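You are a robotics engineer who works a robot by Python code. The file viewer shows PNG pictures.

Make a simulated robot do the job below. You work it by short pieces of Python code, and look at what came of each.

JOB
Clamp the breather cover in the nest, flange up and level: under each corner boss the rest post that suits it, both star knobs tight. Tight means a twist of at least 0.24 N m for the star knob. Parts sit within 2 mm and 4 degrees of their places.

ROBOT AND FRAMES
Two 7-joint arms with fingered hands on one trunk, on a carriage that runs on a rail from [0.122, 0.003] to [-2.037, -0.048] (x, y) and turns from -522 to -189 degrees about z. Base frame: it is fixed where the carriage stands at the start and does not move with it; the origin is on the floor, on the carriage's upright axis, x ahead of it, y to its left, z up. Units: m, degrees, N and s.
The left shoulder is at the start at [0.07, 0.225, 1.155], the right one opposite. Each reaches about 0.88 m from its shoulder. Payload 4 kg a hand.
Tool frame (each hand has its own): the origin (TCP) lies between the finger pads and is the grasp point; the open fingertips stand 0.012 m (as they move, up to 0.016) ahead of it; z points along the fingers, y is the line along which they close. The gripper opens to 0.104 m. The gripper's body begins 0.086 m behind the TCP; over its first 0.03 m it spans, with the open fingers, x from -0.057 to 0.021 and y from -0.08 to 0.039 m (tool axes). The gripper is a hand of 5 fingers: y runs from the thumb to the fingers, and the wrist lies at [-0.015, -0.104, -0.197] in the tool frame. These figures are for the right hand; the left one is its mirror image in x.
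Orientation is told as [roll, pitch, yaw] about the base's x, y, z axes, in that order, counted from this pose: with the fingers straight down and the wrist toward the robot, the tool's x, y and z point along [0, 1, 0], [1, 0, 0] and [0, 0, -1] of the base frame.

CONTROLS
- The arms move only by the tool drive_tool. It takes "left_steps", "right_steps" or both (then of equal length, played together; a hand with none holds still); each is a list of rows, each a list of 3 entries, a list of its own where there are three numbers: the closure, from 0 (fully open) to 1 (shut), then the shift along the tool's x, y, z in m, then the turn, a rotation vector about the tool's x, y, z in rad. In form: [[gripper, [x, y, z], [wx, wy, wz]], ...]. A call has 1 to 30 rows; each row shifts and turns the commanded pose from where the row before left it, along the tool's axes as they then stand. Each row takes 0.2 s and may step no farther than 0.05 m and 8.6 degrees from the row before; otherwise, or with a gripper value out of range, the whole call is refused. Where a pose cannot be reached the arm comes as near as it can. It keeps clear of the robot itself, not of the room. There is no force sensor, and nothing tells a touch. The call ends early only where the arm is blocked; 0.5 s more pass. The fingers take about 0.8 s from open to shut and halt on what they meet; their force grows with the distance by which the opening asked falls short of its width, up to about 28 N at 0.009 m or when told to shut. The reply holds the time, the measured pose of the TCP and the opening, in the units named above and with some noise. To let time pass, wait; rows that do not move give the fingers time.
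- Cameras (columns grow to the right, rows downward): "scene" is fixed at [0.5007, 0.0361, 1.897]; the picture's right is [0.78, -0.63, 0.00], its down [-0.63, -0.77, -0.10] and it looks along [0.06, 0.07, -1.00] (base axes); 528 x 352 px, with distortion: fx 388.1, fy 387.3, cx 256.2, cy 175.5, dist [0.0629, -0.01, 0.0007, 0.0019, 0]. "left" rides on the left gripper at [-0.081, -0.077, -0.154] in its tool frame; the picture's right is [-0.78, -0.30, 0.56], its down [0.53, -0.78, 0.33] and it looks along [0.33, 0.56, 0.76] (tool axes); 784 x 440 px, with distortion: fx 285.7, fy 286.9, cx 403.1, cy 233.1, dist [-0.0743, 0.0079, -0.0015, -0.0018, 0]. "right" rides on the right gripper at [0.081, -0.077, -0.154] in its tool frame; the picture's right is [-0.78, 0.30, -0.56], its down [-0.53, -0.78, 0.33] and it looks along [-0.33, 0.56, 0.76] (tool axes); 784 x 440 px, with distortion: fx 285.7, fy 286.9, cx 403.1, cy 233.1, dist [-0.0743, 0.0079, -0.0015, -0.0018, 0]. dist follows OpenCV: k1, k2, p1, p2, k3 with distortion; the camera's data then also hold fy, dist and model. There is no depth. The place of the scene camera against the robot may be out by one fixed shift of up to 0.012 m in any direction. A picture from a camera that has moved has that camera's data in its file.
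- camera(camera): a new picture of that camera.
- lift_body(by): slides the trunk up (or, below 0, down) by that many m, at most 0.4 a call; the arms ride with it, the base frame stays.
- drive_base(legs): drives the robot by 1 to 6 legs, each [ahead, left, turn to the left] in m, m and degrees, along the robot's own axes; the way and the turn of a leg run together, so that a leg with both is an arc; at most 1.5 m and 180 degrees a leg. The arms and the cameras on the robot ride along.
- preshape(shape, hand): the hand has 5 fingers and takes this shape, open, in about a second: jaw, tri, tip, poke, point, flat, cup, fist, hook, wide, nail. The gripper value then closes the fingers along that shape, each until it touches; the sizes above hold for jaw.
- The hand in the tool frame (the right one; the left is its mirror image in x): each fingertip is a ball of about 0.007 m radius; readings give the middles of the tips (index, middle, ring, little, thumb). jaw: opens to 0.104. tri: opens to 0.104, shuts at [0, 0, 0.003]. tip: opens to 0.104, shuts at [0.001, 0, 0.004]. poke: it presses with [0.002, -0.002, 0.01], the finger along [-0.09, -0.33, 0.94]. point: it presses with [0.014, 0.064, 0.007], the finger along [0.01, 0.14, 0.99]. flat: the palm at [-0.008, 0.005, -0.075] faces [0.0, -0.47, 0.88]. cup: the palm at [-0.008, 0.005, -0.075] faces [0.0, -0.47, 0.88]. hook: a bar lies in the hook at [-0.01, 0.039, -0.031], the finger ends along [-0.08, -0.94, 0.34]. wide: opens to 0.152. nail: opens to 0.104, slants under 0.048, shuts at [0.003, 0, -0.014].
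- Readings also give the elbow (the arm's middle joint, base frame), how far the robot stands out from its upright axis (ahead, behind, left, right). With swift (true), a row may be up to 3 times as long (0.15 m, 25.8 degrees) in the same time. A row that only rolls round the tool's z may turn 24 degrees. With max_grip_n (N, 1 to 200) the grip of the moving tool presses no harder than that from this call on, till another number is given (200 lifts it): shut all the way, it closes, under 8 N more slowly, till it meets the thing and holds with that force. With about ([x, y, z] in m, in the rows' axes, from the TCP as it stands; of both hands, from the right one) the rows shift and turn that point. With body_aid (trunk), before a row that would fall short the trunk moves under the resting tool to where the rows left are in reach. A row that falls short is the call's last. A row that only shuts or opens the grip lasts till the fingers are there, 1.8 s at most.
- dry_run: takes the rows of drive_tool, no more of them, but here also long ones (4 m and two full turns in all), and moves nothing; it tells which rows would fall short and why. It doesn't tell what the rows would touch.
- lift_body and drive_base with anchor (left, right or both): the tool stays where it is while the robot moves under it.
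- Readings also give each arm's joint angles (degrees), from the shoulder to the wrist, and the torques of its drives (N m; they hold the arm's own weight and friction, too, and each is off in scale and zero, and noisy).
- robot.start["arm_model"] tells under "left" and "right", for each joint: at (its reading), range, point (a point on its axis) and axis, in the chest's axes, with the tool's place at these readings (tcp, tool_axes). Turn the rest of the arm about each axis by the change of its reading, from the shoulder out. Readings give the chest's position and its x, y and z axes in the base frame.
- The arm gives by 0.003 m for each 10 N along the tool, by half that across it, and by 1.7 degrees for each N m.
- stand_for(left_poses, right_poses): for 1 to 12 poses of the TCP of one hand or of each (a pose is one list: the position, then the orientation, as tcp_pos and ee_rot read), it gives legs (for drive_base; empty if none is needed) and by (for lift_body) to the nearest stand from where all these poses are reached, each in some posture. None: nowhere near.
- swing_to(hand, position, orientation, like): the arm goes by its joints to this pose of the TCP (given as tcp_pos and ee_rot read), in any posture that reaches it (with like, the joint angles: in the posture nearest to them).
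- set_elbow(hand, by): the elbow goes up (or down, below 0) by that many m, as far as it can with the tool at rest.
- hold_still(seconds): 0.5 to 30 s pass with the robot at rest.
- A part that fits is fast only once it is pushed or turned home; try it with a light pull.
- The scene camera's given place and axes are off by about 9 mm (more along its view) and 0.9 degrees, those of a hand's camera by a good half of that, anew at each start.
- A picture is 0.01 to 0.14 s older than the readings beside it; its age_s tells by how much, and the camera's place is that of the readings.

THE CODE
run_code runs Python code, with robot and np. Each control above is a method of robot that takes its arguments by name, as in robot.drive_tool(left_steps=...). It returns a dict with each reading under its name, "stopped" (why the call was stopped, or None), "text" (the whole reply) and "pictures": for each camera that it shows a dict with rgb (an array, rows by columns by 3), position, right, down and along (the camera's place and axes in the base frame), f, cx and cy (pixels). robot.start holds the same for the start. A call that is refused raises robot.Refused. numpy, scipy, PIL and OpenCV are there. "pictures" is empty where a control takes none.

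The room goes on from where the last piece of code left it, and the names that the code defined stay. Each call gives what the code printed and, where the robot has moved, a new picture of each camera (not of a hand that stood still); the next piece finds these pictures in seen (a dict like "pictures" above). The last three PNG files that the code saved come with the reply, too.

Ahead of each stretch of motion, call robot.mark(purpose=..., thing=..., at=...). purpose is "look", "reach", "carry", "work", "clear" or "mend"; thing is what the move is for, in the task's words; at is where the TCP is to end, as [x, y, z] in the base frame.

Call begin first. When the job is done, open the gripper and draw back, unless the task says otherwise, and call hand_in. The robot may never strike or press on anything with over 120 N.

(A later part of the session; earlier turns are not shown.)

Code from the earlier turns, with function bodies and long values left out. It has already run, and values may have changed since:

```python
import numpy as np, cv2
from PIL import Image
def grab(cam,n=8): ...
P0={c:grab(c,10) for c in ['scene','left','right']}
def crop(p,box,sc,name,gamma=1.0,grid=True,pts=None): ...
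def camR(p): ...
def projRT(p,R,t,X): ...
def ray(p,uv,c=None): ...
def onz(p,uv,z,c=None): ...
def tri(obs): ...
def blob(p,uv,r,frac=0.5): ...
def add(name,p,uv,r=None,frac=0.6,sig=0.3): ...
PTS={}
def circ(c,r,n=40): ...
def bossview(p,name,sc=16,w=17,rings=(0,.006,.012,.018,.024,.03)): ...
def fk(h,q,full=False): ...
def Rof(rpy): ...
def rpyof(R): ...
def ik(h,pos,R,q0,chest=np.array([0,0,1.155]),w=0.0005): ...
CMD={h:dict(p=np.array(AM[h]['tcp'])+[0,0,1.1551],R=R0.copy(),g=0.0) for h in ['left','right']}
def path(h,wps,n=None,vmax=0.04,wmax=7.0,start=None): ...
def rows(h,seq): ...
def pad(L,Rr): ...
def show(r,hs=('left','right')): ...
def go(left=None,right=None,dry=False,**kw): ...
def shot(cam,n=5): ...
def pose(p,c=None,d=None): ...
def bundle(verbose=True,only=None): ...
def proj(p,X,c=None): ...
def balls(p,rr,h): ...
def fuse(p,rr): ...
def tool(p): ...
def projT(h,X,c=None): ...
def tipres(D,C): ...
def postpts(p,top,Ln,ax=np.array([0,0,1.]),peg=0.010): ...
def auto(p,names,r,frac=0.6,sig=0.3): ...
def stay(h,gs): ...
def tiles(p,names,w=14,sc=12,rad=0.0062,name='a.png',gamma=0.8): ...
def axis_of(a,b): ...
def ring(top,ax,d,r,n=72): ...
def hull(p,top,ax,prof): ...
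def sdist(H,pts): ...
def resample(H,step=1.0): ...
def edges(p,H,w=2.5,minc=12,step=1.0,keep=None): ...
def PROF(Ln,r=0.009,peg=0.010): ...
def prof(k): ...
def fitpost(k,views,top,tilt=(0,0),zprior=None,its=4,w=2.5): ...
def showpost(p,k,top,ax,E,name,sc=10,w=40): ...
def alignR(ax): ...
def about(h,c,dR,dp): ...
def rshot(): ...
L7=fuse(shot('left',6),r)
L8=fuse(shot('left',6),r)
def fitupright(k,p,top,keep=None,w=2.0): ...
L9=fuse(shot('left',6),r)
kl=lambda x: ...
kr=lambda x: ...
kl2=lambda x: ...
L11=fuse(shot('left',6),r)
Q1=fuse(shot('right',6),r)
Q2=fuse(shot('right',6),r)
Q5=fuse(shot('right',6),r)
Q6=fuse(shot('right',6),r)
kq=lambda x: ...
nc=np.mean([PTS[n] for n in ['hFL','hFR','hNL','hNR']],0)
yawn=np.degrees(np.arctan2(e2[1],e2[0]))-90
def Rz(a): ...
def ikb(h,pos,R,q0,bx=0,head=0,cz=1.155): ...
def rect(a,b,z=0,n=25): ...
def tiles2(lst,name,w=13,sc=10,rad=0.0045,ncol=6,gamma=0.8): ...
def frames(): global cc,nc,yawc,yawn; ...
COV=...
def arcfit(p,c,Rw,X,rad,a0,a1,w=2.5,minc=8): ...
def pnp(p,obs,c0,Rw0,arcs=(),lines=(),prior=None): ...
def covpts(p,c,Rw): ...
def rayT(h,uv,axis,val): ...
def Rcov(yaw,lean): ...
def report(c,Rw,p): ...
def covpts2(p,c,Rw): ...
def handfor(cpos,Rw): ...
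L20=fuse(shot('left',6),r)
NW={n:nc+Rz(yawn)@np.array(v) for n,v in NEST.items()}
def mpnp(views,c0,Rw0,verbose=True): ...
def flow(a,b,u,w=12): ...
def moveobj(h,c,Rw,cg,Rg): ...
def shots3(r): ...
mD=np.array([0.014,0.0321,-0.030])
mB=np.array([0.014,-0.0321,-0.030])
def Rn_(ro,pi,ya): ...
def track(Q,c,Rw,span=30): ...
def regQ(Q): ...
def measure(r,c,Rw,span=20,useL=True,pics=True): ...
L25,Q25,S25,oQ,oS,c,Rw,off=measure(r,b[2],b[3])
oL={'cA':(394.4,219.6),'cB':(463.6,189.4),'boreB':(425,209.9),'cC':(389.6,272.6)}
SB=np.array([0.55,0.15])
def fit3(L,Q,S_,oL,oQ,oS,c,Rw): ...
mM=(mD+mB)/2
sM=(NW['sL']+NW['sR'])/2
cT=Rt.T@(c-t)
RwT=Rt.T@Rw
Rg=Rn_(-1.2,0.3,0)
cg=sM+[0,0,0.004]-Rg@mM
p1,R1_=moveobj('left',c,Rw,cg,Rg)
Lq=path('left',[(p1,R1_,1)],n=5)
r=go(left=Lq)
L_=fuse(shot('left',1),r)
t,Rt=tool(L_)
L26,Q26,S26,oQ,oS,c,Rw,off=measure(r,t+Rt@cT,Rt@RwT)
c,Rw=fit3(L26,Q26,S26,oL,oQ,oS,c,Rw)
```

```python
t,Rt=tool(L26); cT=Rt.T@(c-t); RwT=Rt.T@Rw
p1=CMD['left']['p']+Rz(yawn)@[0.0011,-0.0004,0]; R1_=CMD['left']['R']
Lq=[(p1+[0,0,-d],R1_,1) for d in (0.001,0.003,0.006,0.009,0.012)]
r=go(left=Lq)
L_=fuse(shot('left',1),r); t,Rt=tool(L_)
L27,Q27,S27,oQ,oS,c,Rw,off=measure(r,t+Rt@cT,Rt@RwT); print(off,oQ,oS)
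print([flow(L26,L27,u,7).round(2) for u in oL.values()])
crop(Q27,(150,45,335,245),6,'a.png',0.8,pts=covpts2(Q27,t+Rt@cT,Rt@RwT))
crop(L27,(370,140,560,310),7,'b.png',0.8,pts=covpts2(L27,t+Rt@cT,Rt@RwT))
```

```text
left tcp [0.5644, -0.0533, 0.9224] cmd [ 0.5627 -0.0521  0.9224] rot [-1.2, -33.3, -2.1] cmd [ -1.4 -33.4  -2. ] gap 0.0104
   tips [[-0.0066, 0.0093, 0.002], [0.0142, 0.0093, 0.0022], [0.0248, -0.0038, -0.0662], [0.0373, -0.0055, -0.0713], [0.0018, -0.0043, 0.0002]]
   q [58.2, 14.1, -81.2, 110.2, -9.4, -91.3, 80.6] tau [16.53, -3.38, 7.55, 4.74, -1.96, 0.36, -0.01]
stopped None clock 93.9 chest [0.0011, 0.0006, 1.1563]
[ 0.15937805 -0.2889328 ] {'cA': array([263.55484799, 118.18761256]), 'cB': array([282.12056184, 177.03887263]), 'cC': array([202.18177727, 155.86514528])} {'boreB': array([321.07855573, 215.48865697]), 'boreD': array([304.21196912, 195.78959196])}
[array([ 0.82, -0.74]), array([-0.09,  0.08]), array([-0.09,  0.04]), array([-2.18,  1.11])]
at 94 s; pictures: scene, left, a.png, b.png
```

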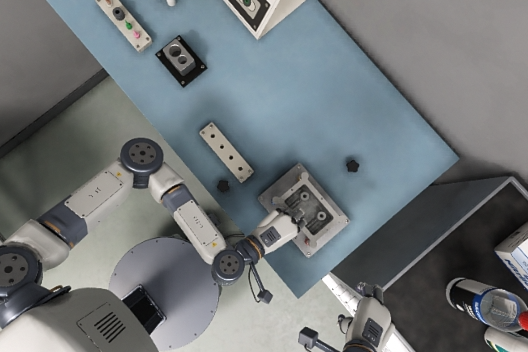

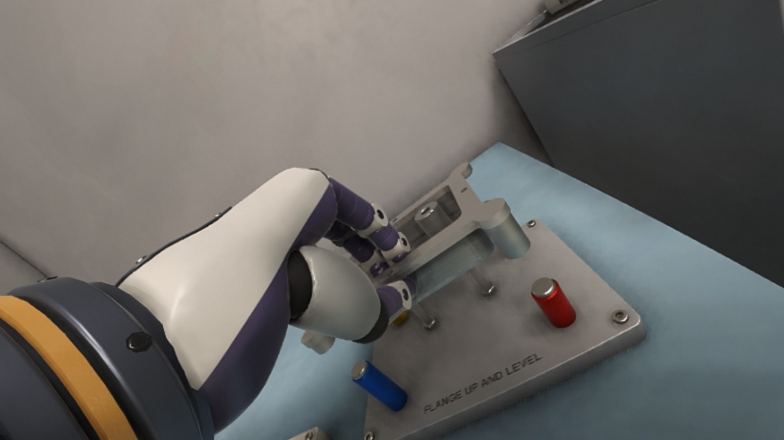

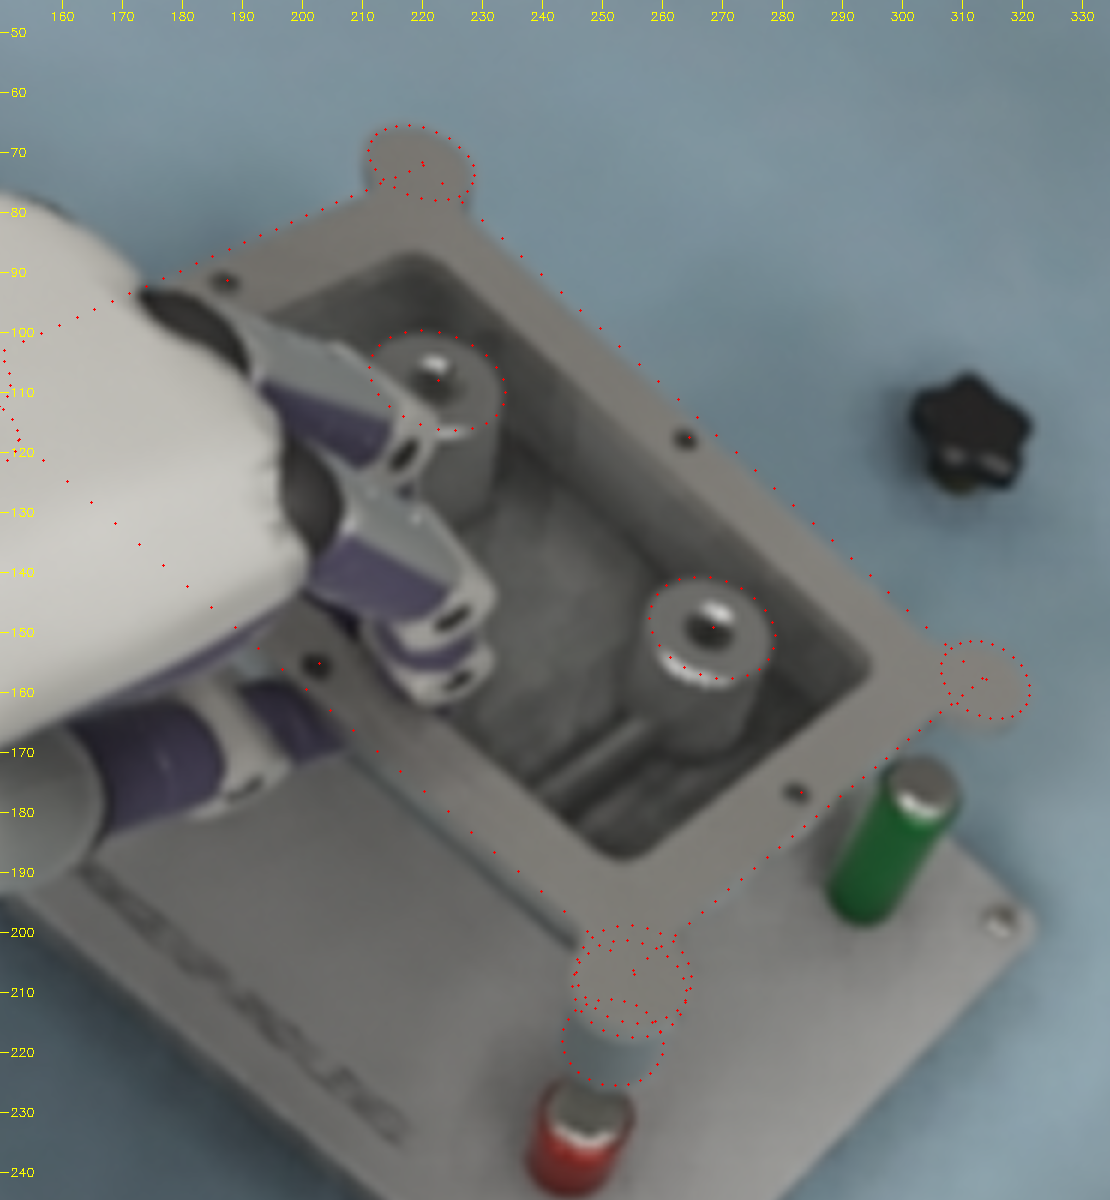

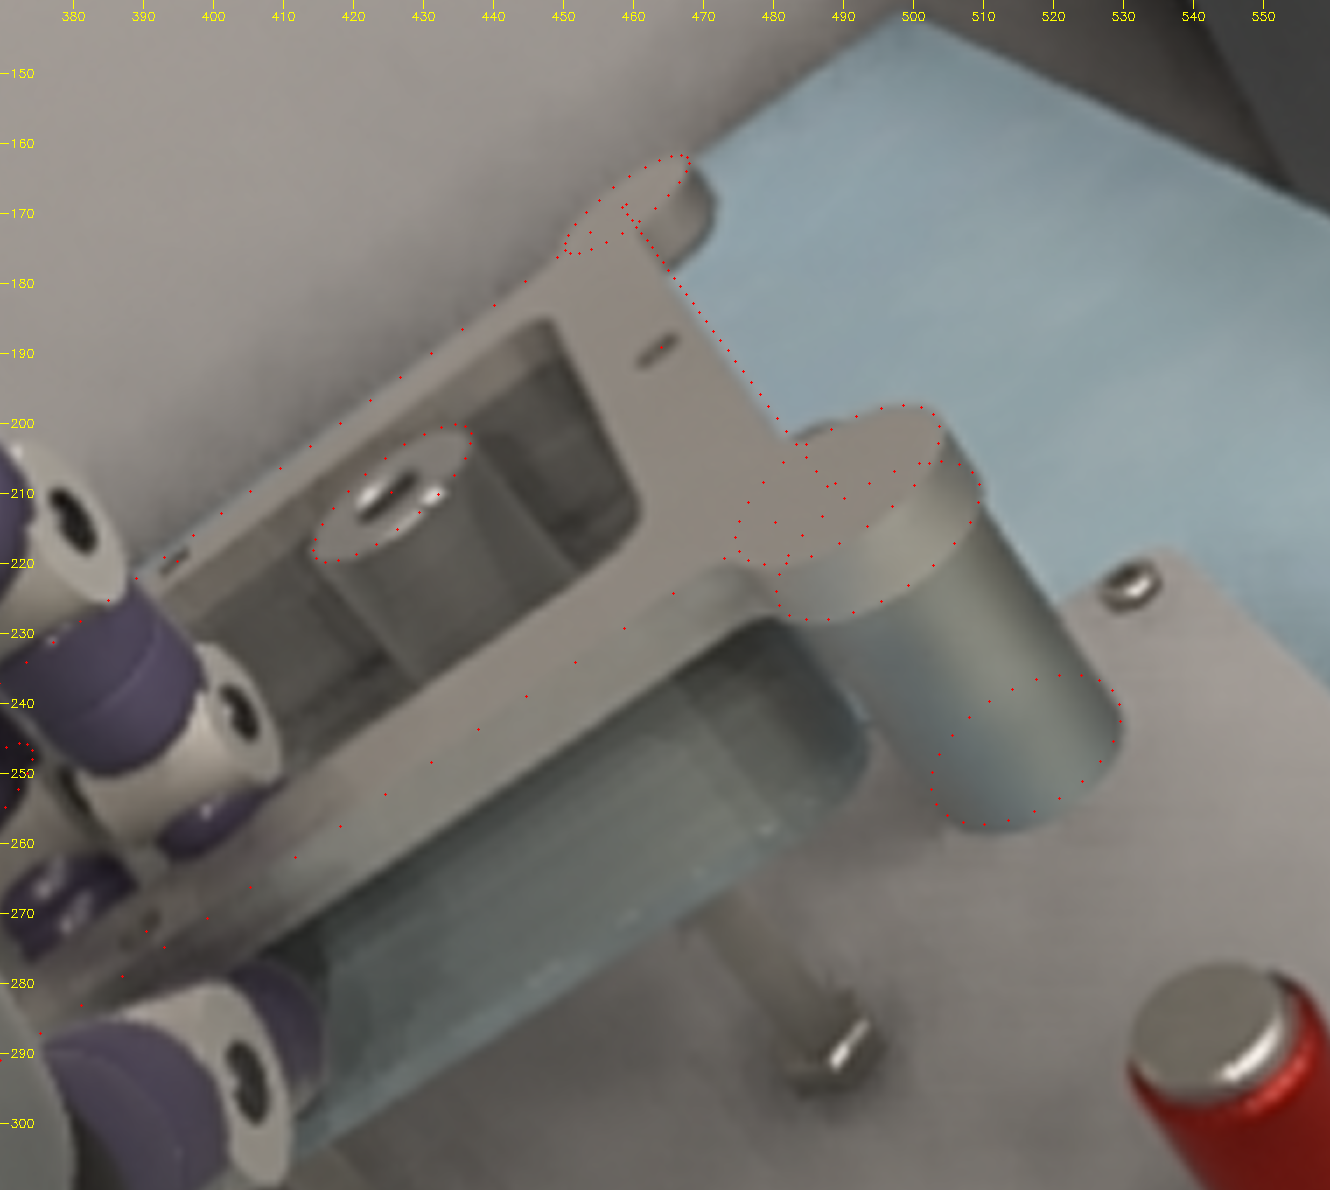

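```python
oQ['cD']=blob(Q27,(187.3,91.8),4)-off; oQ['boreB']=np.array((267.8,149))-off
c,Rw=fit3(L27,Q27,S27,oL,oQ,oS,c,Rw)
t,Rt=tool(L27); cT=Rt.T@(c-t); RwT=Rt.T@Rw
p1,R1_=moveobj('left',c,Rw,nc+[0,0,0.0640],Rn_(0,0,0)); print(p1,rpyof(R1_))
robot.mark(purpose='carry',thing='breather cover',at=p1.tolist())
Lq=path('left',[(p1,R1_,1)],n=9)
r=go(left=Lq)
L_=fuse(shot('left',1),r); t,Rt=tool(L_)
L28,Q28,S28,oQ,oS,c,Rw,off=measure(r,t+Rt@cT,Rt@RwT,span=4); print(off,oQ,oS)
print([flow(L26,L28,u,7).round(2) for u in oL.values()])
cF,RF=nc+[0,0,0.0642],Rn_(0,0,0)
crop(Q28,(150,65,335,265),6,'a.png',0.8,pts=covpts2(Q28,cF,RF))
crop(L28,(290,140,620,400),4,'b.png',0.8,pts=covpts2(L28,cF,RF))
```

```text
cover in nest frame (mm) [-0.3  0.3 98. ] rpy [-1.63  0.21 -0.19] sd [0.3  0.19 0.32] [0.33 0.47 0.27]
   scene {'boreB': [0.3, 0.2], 'boreD': [0.2, 0.1]}
   right {'cA': [0.2, -0.4], 'cB': [0.3, -0.1], 'cC': [-0.5, -0.4], 'cD': [-0.3, -0.1], 'boreB': [0.1, 0.2]}
   left {'cA': [0.4, 0.4], 'cB': [0.2, -0.5], 'boreB': [0.2, 0.1], 'cC': [0.2, 0.6]}
mouth D minus stud top (mm, nest frame) [-0.4 -0.6 -9.9]
mouth B minus stud top (mm, nest frame) [-0.6 -0.6 -8.1]
[ 0.56306636 -0.05216968  0.88818907] [  0.58047632 -33.4871841   -2.90970186]
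left tcp [0.5641, -0.0511, 0.8903] cmd [ 0.5631 -0.0522  0.8882] rot [0.5, -33.5, -3.2] cmd [  0.6 -33.5  -2.9] gap 0.0096
   tips [[-0.0063, 0.0092, 0.0044], [0.0084, 0.0086, 0.002], [0.0248, -0.0038, -0.0662], [0.0373, -0.0055, -0.0713], [0.0011, -0.0032, 0.0001]]
   q [56.2, 14.2, -84.3, 107.4, -12.6, -89.2, 82.5] tau [16.18, -2.86, 7.05, 5.52, -1.8, 0.45, 0.01]
stopped None clock 95.9 chest [0.0006, 0.0004, 1.1572]
[ 0.2681427 -0.2315979] {'cA': array([260.10948691, 134.67873086]), 'cB': array([275.96967072, 190.65675999]), 'cC': array([202.20774862, 171.4161166 ])} {'boreB': array([317.91605116, 214.83090166]), 'boreD': array([303.78901429, 197.55304303])}
[array([ 2.24, -1.86]), array([nan, nan]), array([nan, nan]), array([ 2.68, -1.59])]
at 96 s; pictures: scene, left, a.png, b.png
```

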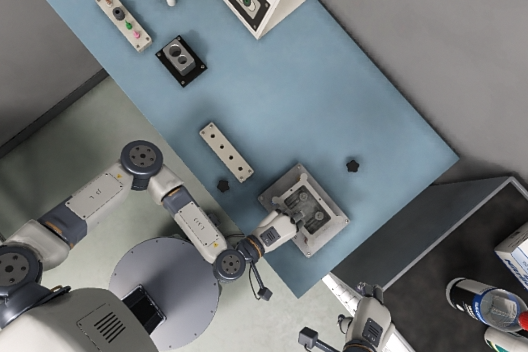

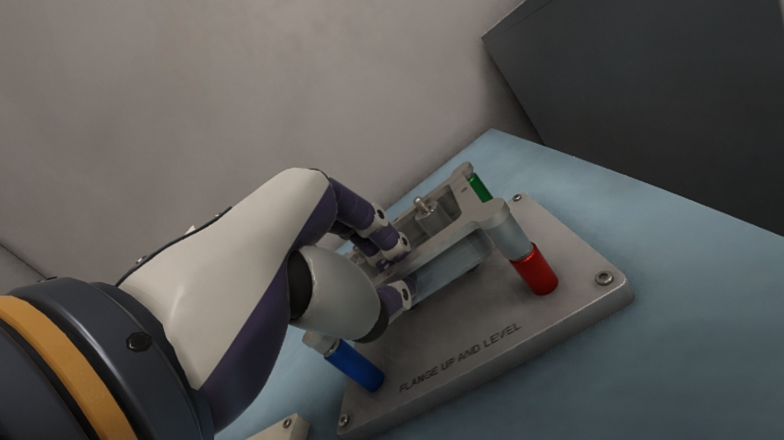

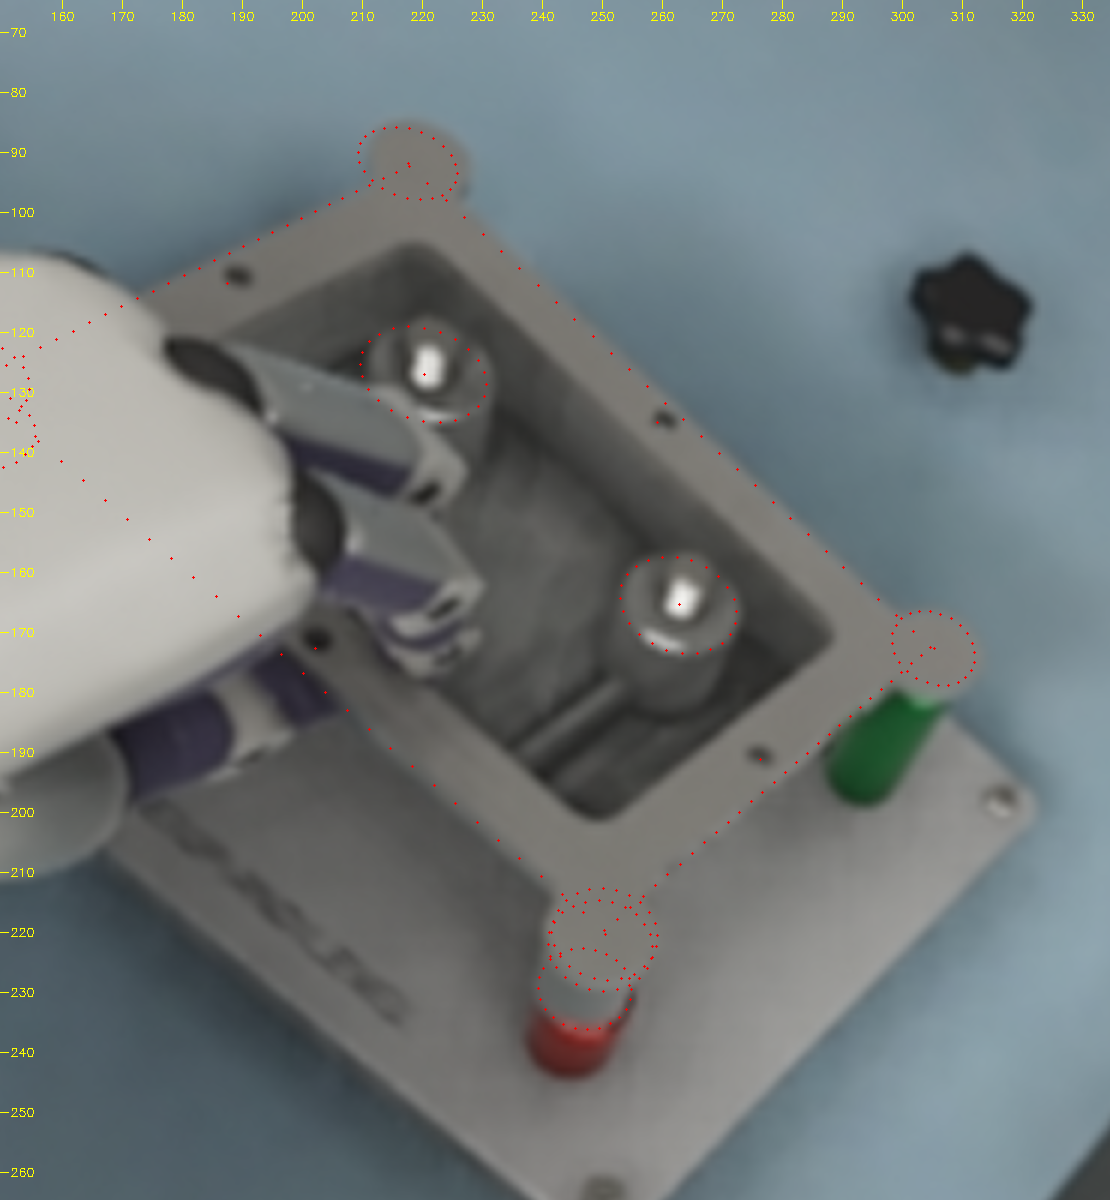

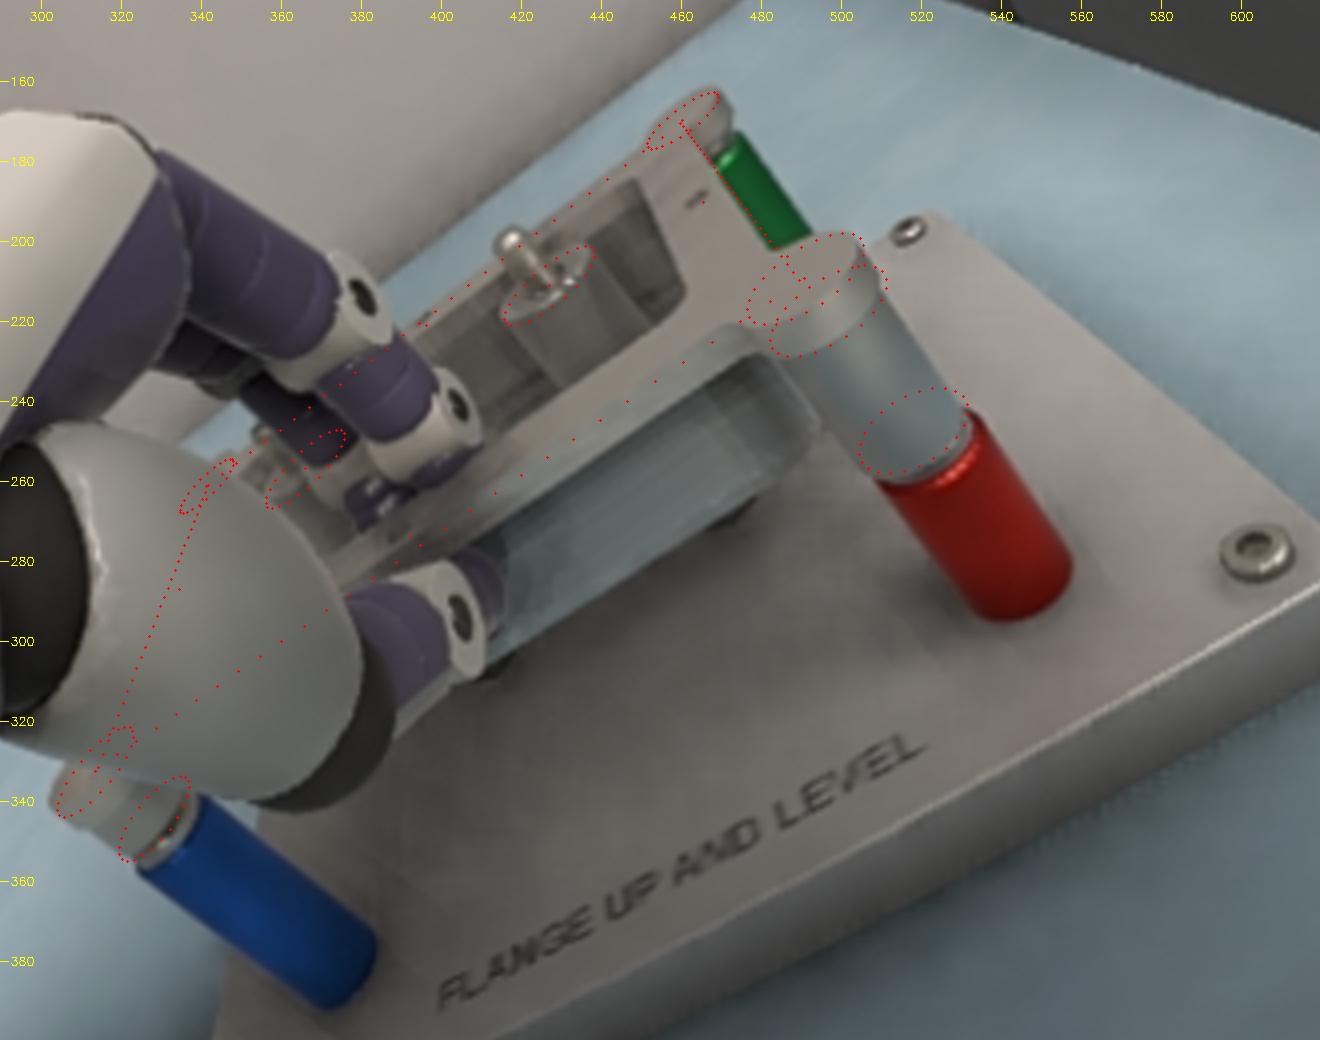

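```python
def star(c,phi,R=0.0165,r0=0.0128,n=120,Rw=np.eye(3)):
    a=np.linspace(0,2*np.pi,n,endpoint=False); rr=(R+r0)/2+(R-r0)/2*np.cos(5*(a-np.radians(phi)))
    return np.array(c)+np.c_[rr*np.cos(a),rr*np.sin(a),0*a]@Rw.T
def knobmask(p,c,phi,R,r0,th,box,ss=4,Rw=np.eye(3)):
    m=np.zeros(((box[3]-box[1])*ss,(box[2]-box[0])*ss),np.uint8)
    for d in np.linspace(0,th,7):
        e=0.001 if d==0 or d==th else 0
        q=(proj(p,star(np.array(c)-Rw[:,2]*d,phi,R-e,r0-e,Rw=Rw))-box[:2]+0.5)*ss-0.5
        cv2.fillPoly(m,[np.round(q*16).astype(np.int32)],255,cv2.LINE_8,4)
    return cv2.GaussianBlur(cv2.resize(m,None,fx=1/ss,fy=1/ss,interpolation=cv2.INTER_AREA).astype(np.float32)/255,(0,0),0.8)
def darkmask(p,box):
    a=p['rgb'][box[1]:box[3],box[0]:box[2]]; g=a[...,2]; lo=np.percentile(g,5)
    blue=(a[...,2]-a[...,0]); hi=np.percentile(g,70)
    return np.clip((lo+0.55*(hi-lo)-g)/(0.3*(hi-lo)),0,1)
from scipy.optimize import minimize
def fitknob(views,c0,shape=None):
    bx=[]
    for p in views:
        u=proj(p,c0-[0,0,.005])[0]; w=int(np.abs(proj(p,circ(c0,0.026))-u).max()); bx.append(np.array([max(0,int(u[0])-w),max(0,int(u[1])-w),min(p['rgb'].shape[1],int(u[0])+w),min(p['rgb'].shape[0],int(u[1])+w)]))
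    D=[darkmask(p,b) for p,b in zip(views,bx)]
    cost=lambda x: sum(((knobmask(p,c0+x[:3]*1e-3,x[3]*3,x[4]*1e-3,x[5]*1e-3,x[6]*1e-3,b)-d)**2).mean() for p,b,d in zip(views,bx,D))
    sh=[16.5,12.8,10] if shape is None else shape
    ph=min(range(0,72,6),key=lambda a:cost(np.r_[0,0,0,a/3,sh]))
    x=np.r_[0,0,0,ph/3,sh]
    for k in range(2):
        o=minimize(cost,x,method='Nelder-Mead',options=dict(initial_simplex=np.vstack([x,x+np.eye(7)*1.0]),maxfev=500,xatol=.02,fatol=1e-6)); x=o.x
    print('c',(c0+x[:3]*1e-3).round(4),'phi',round(x[3]*3%72,1),'shape',x[4:].round(1),round(o.fun,4))
    return c0+x[:3]*1e-3,x[3]*3,x[4:]*1e-3,bx
k1,ph1,sh1,b1=fitknob([Q1,Q2,L8,L9,L11,L20],PTS['k1'])
k2,ph2,sh2,b2=fitknob([Q5,Q6,P0['left'],L7 if False else P0['right']],PTS['k2'])
ims=[]
for p,c_,ph,sh in [(Q2,k1,ph1,sh1),(L9,k1,ph1,sh1),(L20,k1,ph1,sh1),(Q6,k2,ph2,sh2),(P0['left'],k2,ph2,sh2),(Q5,k2,ph2,sh2)]:
    u=proj(p,c_-[0,0,.008])[0].astype(int)
    ims.append(crop(p,(u[0]-32,u[1]-32,u[0]+32,u[1]+32),7,None,0.5,pts=proj(p,np.vstack([star(c_,ph,sh[0]-.001,sh[1]-.001,60),star(c_-[0,0,sh[2]],ph,sh[0],sh[1],60),circ(np.r_[c_[:2],0.8227],.007)]))))
Image.fromarray(np.vstack([np.hstack(ims[:3]),np.hstack(ims[3:])])).save('a.png')
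```

```text
c [ 0.787  -0.0423  0.8437] phi 47.1 shape [17.4 14.5 15.5] 0.1826
c [0.4731 0.1401 0.8411] phi 7.9 shape [18.  15.3 12.9] 0.1356
at 96 s; pictures: a.png
```

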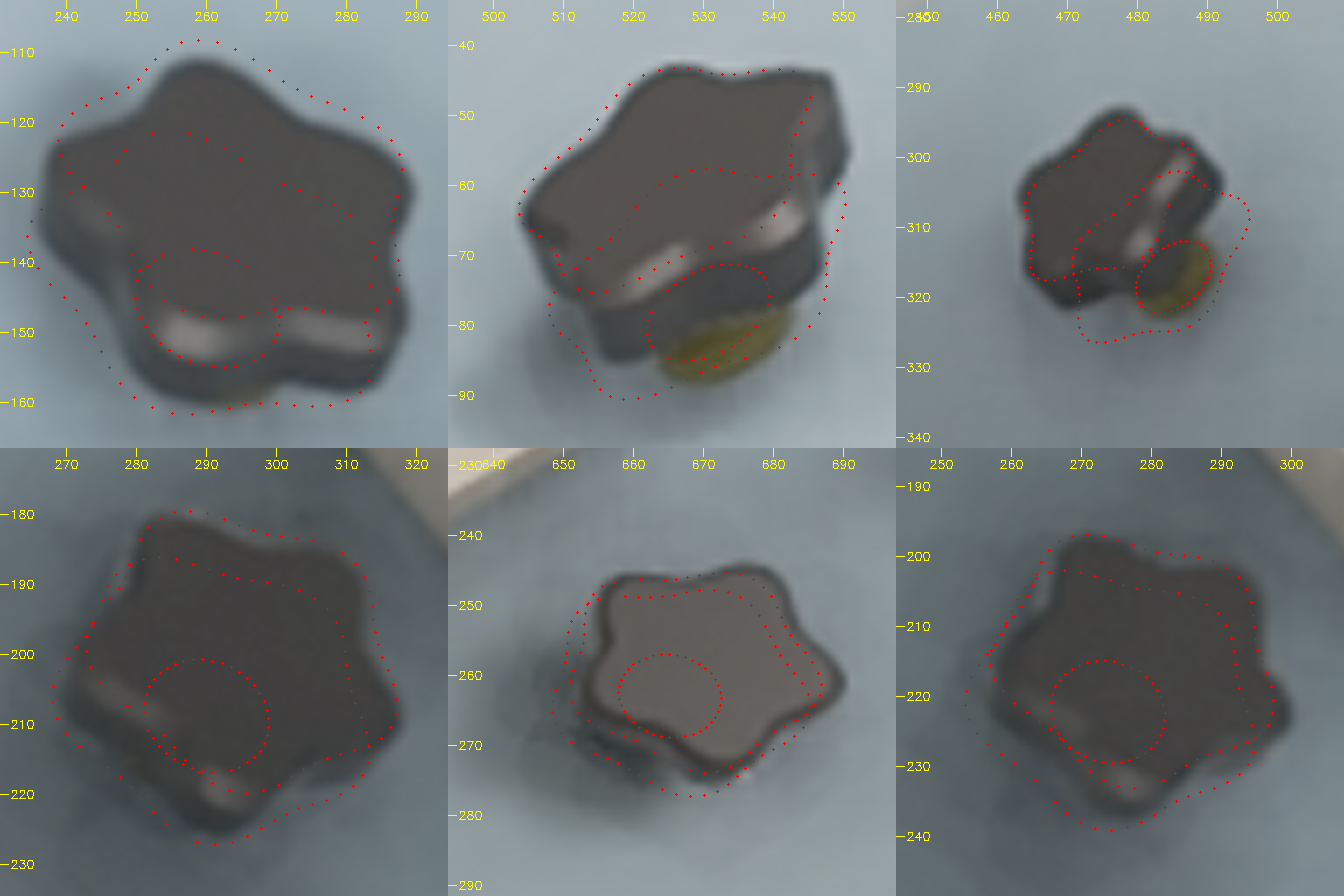

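```python
def darkmask(p,box):
    a=p['rgb'][box[1]:box[3],box[0]:box[2]]; h,w=a.shape[:2]
    core=np.median(a[h//2-3:h//2+3,w//2-3:w//2+3].reshape(-1,3),0)
    g=a[...,2]; hi=np.percentile(g,60)
    d=np.clip((core[2]+0.42*(hi-core[2])-g)/(0.25*(hi-core[2])),0,1)
    spec=(np.abs(a[...,2]-a[...,0])<6)&(d<1)
    d=np.maximum(d,spec*1.0); d[(a[...,0]-a[...,2])>12]=0
    return d
k1,ph1,sh1,b1=fitknob([Q1,Q2,L8,L9,L11,L20],PTS['k1'],[16.5,13,8])
k2,ph2,sh2,b2=fitknob([Q5,Q6,P0['right']],PTS['k2'],[16.5,13,8])
ims=[]
for p,c_,ph,sh in [(Q2,k1,ph1,sh1),(L9,k1,ph1,sh1),(L20,k1,ph1,sh1),(Q6,k2,ph2,sh2),(P0['left'],k2,ph2,sh2),(Q5,k2,ph2,sh2)]:
    u=proj(p,c_-[0,0,.008])[0].astype(int)
    ims.append(crop(p,(u[0]-32,u[1]-32,u[0]+32,u[1]+32),7,None,0.5,pts=proj(p,np.vstack([star(c_,ph,sh[0]-.001,sh[1]-.001,60),star(c_-[0,0,sh[2]],ph,sh[0],sh[1],60),circ(np.r_[c_[:2],0.8227],.008)]))))
Image.fromarray(np.vstack([np.hstack(ims[:3]),np.hstack(ims[3:])])).save('a.png')
```

```text
c [ 0.7861 -0.0426  0.8441] phi 46.3 shape [17.6 14.  11.4] 0.1791
c [0.4732 0.1401 0.8434] phi 7.7 shape [17.6 14.3 15.8] 0.0862
at 96 s; pictures: a.png
```

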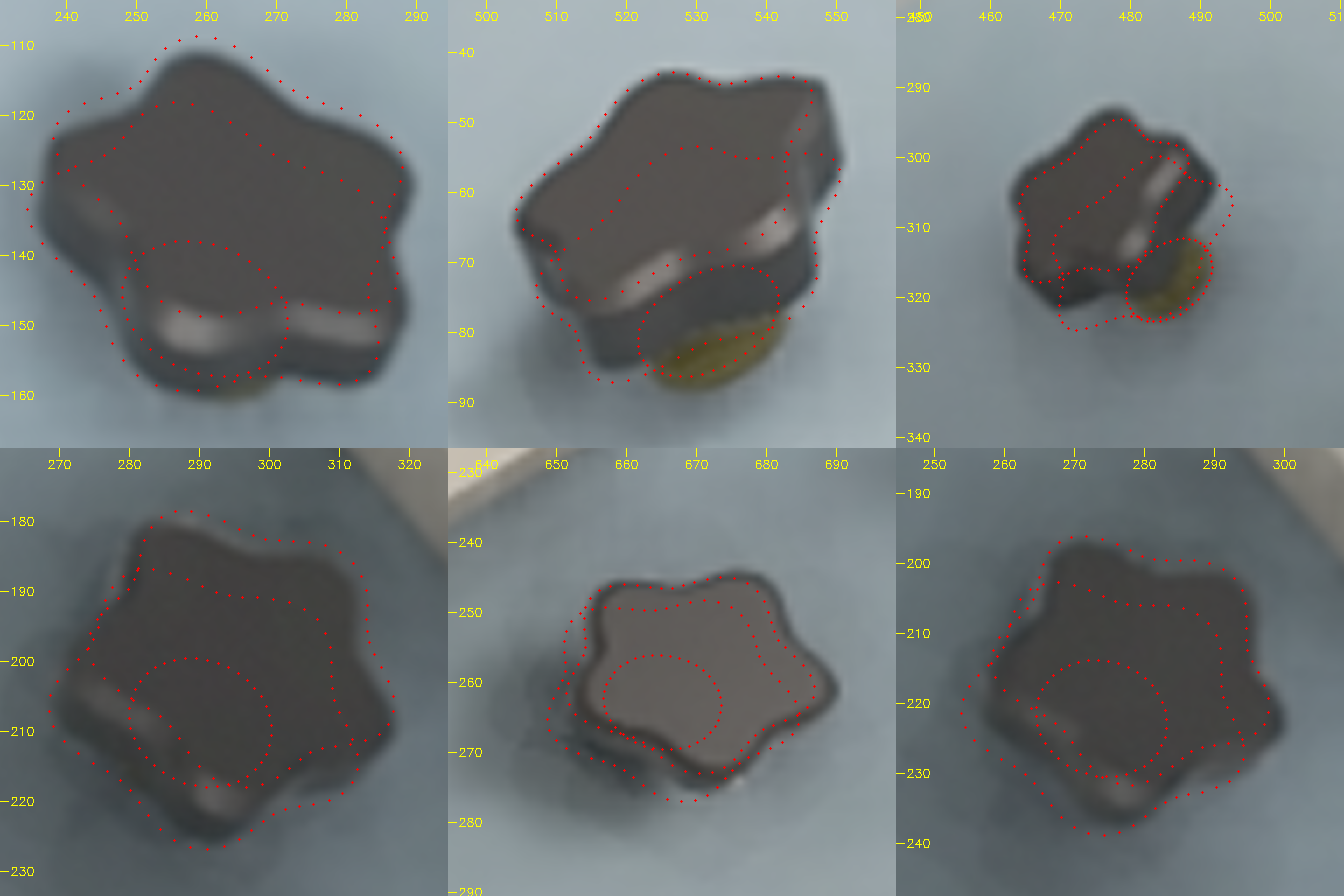

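```python
k1=np.array([0.7855,-0.042,0.8435]); k2=np.array([0.4733,0.1398,0.8435]); ph1=46.5; ph2=8.
qL=r['left_joint angles']; qR=r['right_joint angles']
for y_ in (8,-28,-64): print('k2',y_,[np.round(v,3) for v in ikb('left',k2,Rof([0,0,y_]),qL)])
for h,st,q,ys in (('left','sL',qL,range(40,-150,-18)),('right','sR',qR,range(-50,150,18)),('right','sL',qR,range(-50,150,18))):
    print(h,st)
    for y_ in ys:
        q,e,a=ikb(h,NW[st]+[0,0,0.008],Rof([0,0,y_]),q); print('  ',y_,q.round(0),round(e,4),round(a,1),(fk(h,q,True)[2][3]+[0,0,1.155]).round(2))
for y_ in (46.5,-25.5): print('k1',y_,[np.round(v,3) for v in ikb('right',k1,Rof([0,0,y_]),qR)])
```

```text
k2 8 [array([ 51.692,  43.433, -70.705, 127.133,  26.27 , -94.142,  80.403]), np.float64(0.0), np.float64(0.001)]
k2 -28 [array([ 61.555,  55.357, -79.955, 125.375,  42.45 , -61.274,  48.31 ]), np.float64(0.0), np.float64(0.004)]
k2 -64 [array([ 48.972,  53.635, -60.389, 115.045,  73.898, -58.533, -11.483]), np.float64(0.0), np.float64(0.007)]
left sL
   40 [  65.   -2.  -60.   75.   15. -114.   88.] 0.0 0.0 [0.38 0.19 1.02]
   22 [  64.    3.  -61.   83.   20. -106.   76.] 0.0 0.0 [0.38 0.23 1.01]
   4 [ 63.   9. -61.  88.  26. -96.  62.] 0.0 0.0 [0.38 0.26 1.01]
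   -14 [ 63.  13. -59.  90.  34. -86.  46.] 0.0 0.0 [0.37 0.29 1.01]
   -32 [ 63.  16. -58.  89.  45. -78.  27.] 0.0 0.0 [0.37 0.3  1.01]
   -50 [ 63.  17. -56.  84.  57. -74.   4.] 0.0 0.0 [0.37 0.31 1.02]
   -68 [ 64.  15. -53.  77.  70. -75. -20.] 0.0 0.0 [0.37 0.3  1.02]
   -86 [ 66.  12. -52.  67.  79. -81. -43.] 0.0 0.0 [0.38 0.28 1.03]
   -104 [ 70.   7. -51.  54.  85. -89. -64.] 0.0 0.0 [0.39 0.25 1.05]
   -122 [ 75.  -0. -52.  38.  88. -99. -86.] 0.0 0.0 [0.4  0.21 1.08]
   -140 [  85.  -14.  -54.    7.   86. -106. -116.] 0.0007 0.8 [0.4  0.13 1.14]
right sR
   -50 [  72.   14.  -71.   84.   34. -114.  103.] 0.0 0.0 [ 0.39 -0.29  1.06]
   -32 [  72.   20.  -72.   91.   35. -105.   90.] 0.0 0.0 [ 0.38 -0.32  1.06]
   -14 [ 72.  25. -73.  96.  38. -93.  76.] 0.0 0.0 [ 0.37 -0.35  1.06]
   4 [ 72.  30. -72.  98.  44. -81.  59.] 0.0 0.0 [ 0.36 -0.38  1.07]
   22 [ 71.  34. -71.  97.  53. -71.  39.] 0.0 0.0 [ 0.35 -0.4   1.07]
   40 [ 71.  35. -69.  93.  65. -64.  15.] 0.0 0.0 [ 0.35 -0.4   1.07]
   58 [ 70.  33. -65.  86.  79. -65. -12.] 0.0 0.0 [ 0.35 -0.4   1.06]
   76 [ 70.  30. -62.  77.  90. -72. -36.] 0.0 0.0 [ 0.36 -0.38  1.06]
   94 [ 71.  25. -61.  67.  97. -82. -58.] 0.0 0.0 [ 0.37 -0.35  1.06]
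   112 [ 74.  18. -62.  54. 101. -93. -78.] 0.0 0.0 [ 0.39 -0.32  1.08]
   130 [  78.   11.  -64.   41.  101. -104.  -98.] 0.0 0.0 [ 0.4  -0.27  1.09]
   148 [  82.    2.  -68.   23.   98. -113. -121.] 0.0 0.0 [ 0.41 -0.22  1.12]
right sL
   -50 [  74.    4.  -73.   76.   35. -114.  106.] 0.0 0.0 [ 0.4  -0.23  1.07]
   -32 [  74.   10.  -75.   84.   36. -105.   94.] 0.0 0.0 [ 0.4  -0.27  1.07]
   -14 [ 74.  16. -76.  90.  38. -95.  80.] 0.0 0.0 [ 0.39 -0.3   1.07]
   4 [ 74.  21. -75.  93.  42. -83.  64.] 0.0 0.0 [ 0.38 -0.33  1.07]
   22 [ 74.  25. -74.  93.  50. -72.  45.] 0.0 0.0 [ 0.38 -0.35  1.07]
   40 [ 73.  27. -72.  90.  62. -65.  22.] 0.0 0.0 [ 0.37 -0.36  1.07]
   58 [ 72.  26. -69.  84.  75. -64.  -5.] 0.0 0.0 [ 0.37 -0.36  1.07]
   76 [ 72.  23. -65.  75.  87. -69. -31.] 0.0 0.0 [ 0.38 -0.34  1.06]
   94 [ 73.  18. -63.  64.  95. -79. -54.] 0.0 0.0 [ 0.39 -0.31  1.07]
   112 [ 75.  11. -63.  51.  99. -90. -75.] 0.0 0.0 [ 0.4  -0.27  1.08]
   130 [  79.    3.  -64.   35.  100. -101.  -96.] 0.0 0.0 [ 0.41 -0.22  1.1 ]
   148 [  86.  -11.  -68.    7.   97. -111. -125.] 0.0008 1.0 [ 0.4  -0.14  1.14]
k1 46.5 [array([ 77.326,  -5.965, -46.331,   7.068,  69.635, -51.353, -45.482]), np.float64(0.002), np.float64(2.383)]
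k1 -25.5 [array([ 77.919, -13.903, -73.826,  10.775,  37.077, -60.303,  60.77 ]), np.float64(0.0), np.float64(0.058)]
at 96 s; pictures: none, as the robot has not moved
```

```python
robot.mark(purpose='clear',thing='breather cover',at=[0.555,-0.05,0.935])
p0=CMD['left']['p']; Rc=CMD['left']['R']
RK=Rof([0,0,ph2])
Lq=stay('left',[0.8,0.58])+path('left',[(p0+[-0.002,0,0.022],Rc,0.58),(p0+[-0.008,0.002,0.048],Rc,0.58)],n=4,start=dict(p=p0,R=Rc,g=0.58))
r=go(left=Lq)
robot.mark(purpose='reach',thing='star knob',at=(k2+[0,0,-0.002]).tolist())
Lq=path('left',[((0.515,0.04,0.955),Rof([0,-14,3]),0.55),((0.476,0.13,0.915),Rof([0,-1,ph2]),0.52),(k2+[0,0,0.03],RK,0.52)],n=11); Lq+=Lq[-1:]
r=go(left=Lq)
L29=fuse(shot('left',6),r); Q29=shots3(r)[1]; t,Rt=tool(L29); print(t)
def knobpts(p,c_,ph,Rw=np.eye(3)): return proj(p,np.vstack([star(c_,ph,.016,.0122,60,Rw),star(c_-Rw[:,2]*.009,ph,.017,.013,60,Rw),c_,circ([0,0,-.021],.008,24)@Rw.T+c_]))
crop(L29,(375,225,505,355),8,'a.png',0.6,pts=knobpts(L29,k2,ph2))
crop(Q29,(110,65,335,275),5,'b.png',0.8,pts=covpts2(Q29,cF,RF))
```

```text
left tcp [0.5555, -0.0498, 0.9379] cmd [ 0.5551 -0.0502  0.9362] rot [0.5, -33.5, -3.2] cmd [  0.6 -33.5  -2.9] gap 0.0427
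   tips [[-0.0092, 0.028, 0.0043], [0.008, 0.0284, 0.0036], [0.0249, -0.0063, -0.0564], [0.0367, -0.0076, -0.0617], [-0.0001, -0.0292, 0.0027]]
   q [59.6, 14.0, -80.8, 112.5, -8.2, -94.3, 78.6] tau [14.96, -2.41, 6.79, 4.08, -0.96, 0.16, -0.11]
stopped None clock 98.8 chest [0.0006, 0.0005, 1.1552]
left tcp [0.4763, 0.1417, 0.8761] cmd [0.4733 0.1398 0.8735] rot [-0.1, -0.1, 8.1] cmd [-0.  0.  8.] gap 0.0482
   tips [[-0.0097, 0.0311, 0.0044], [0.0077, 0.0302, 0.0037], [0.0249, -0.0063, -0.0564], [0.0367, -0.0076, -0.0617], [0.0005, -0.0312, 0.0035]]
   q [46.2, 39.9, -58.7, 128.5, 26.1, -100.9, 72.7] tau [11.66, 2.86, 5.41, 4.04, -0.84, 0.28, -0.04]
stopped None clock 101.4 chest [0.0008, 0.0015, 1.1574]
[0.47596705 0.14090896 0.87535891]
at 101 s; pictures: scene, left, a.png, b.png
```

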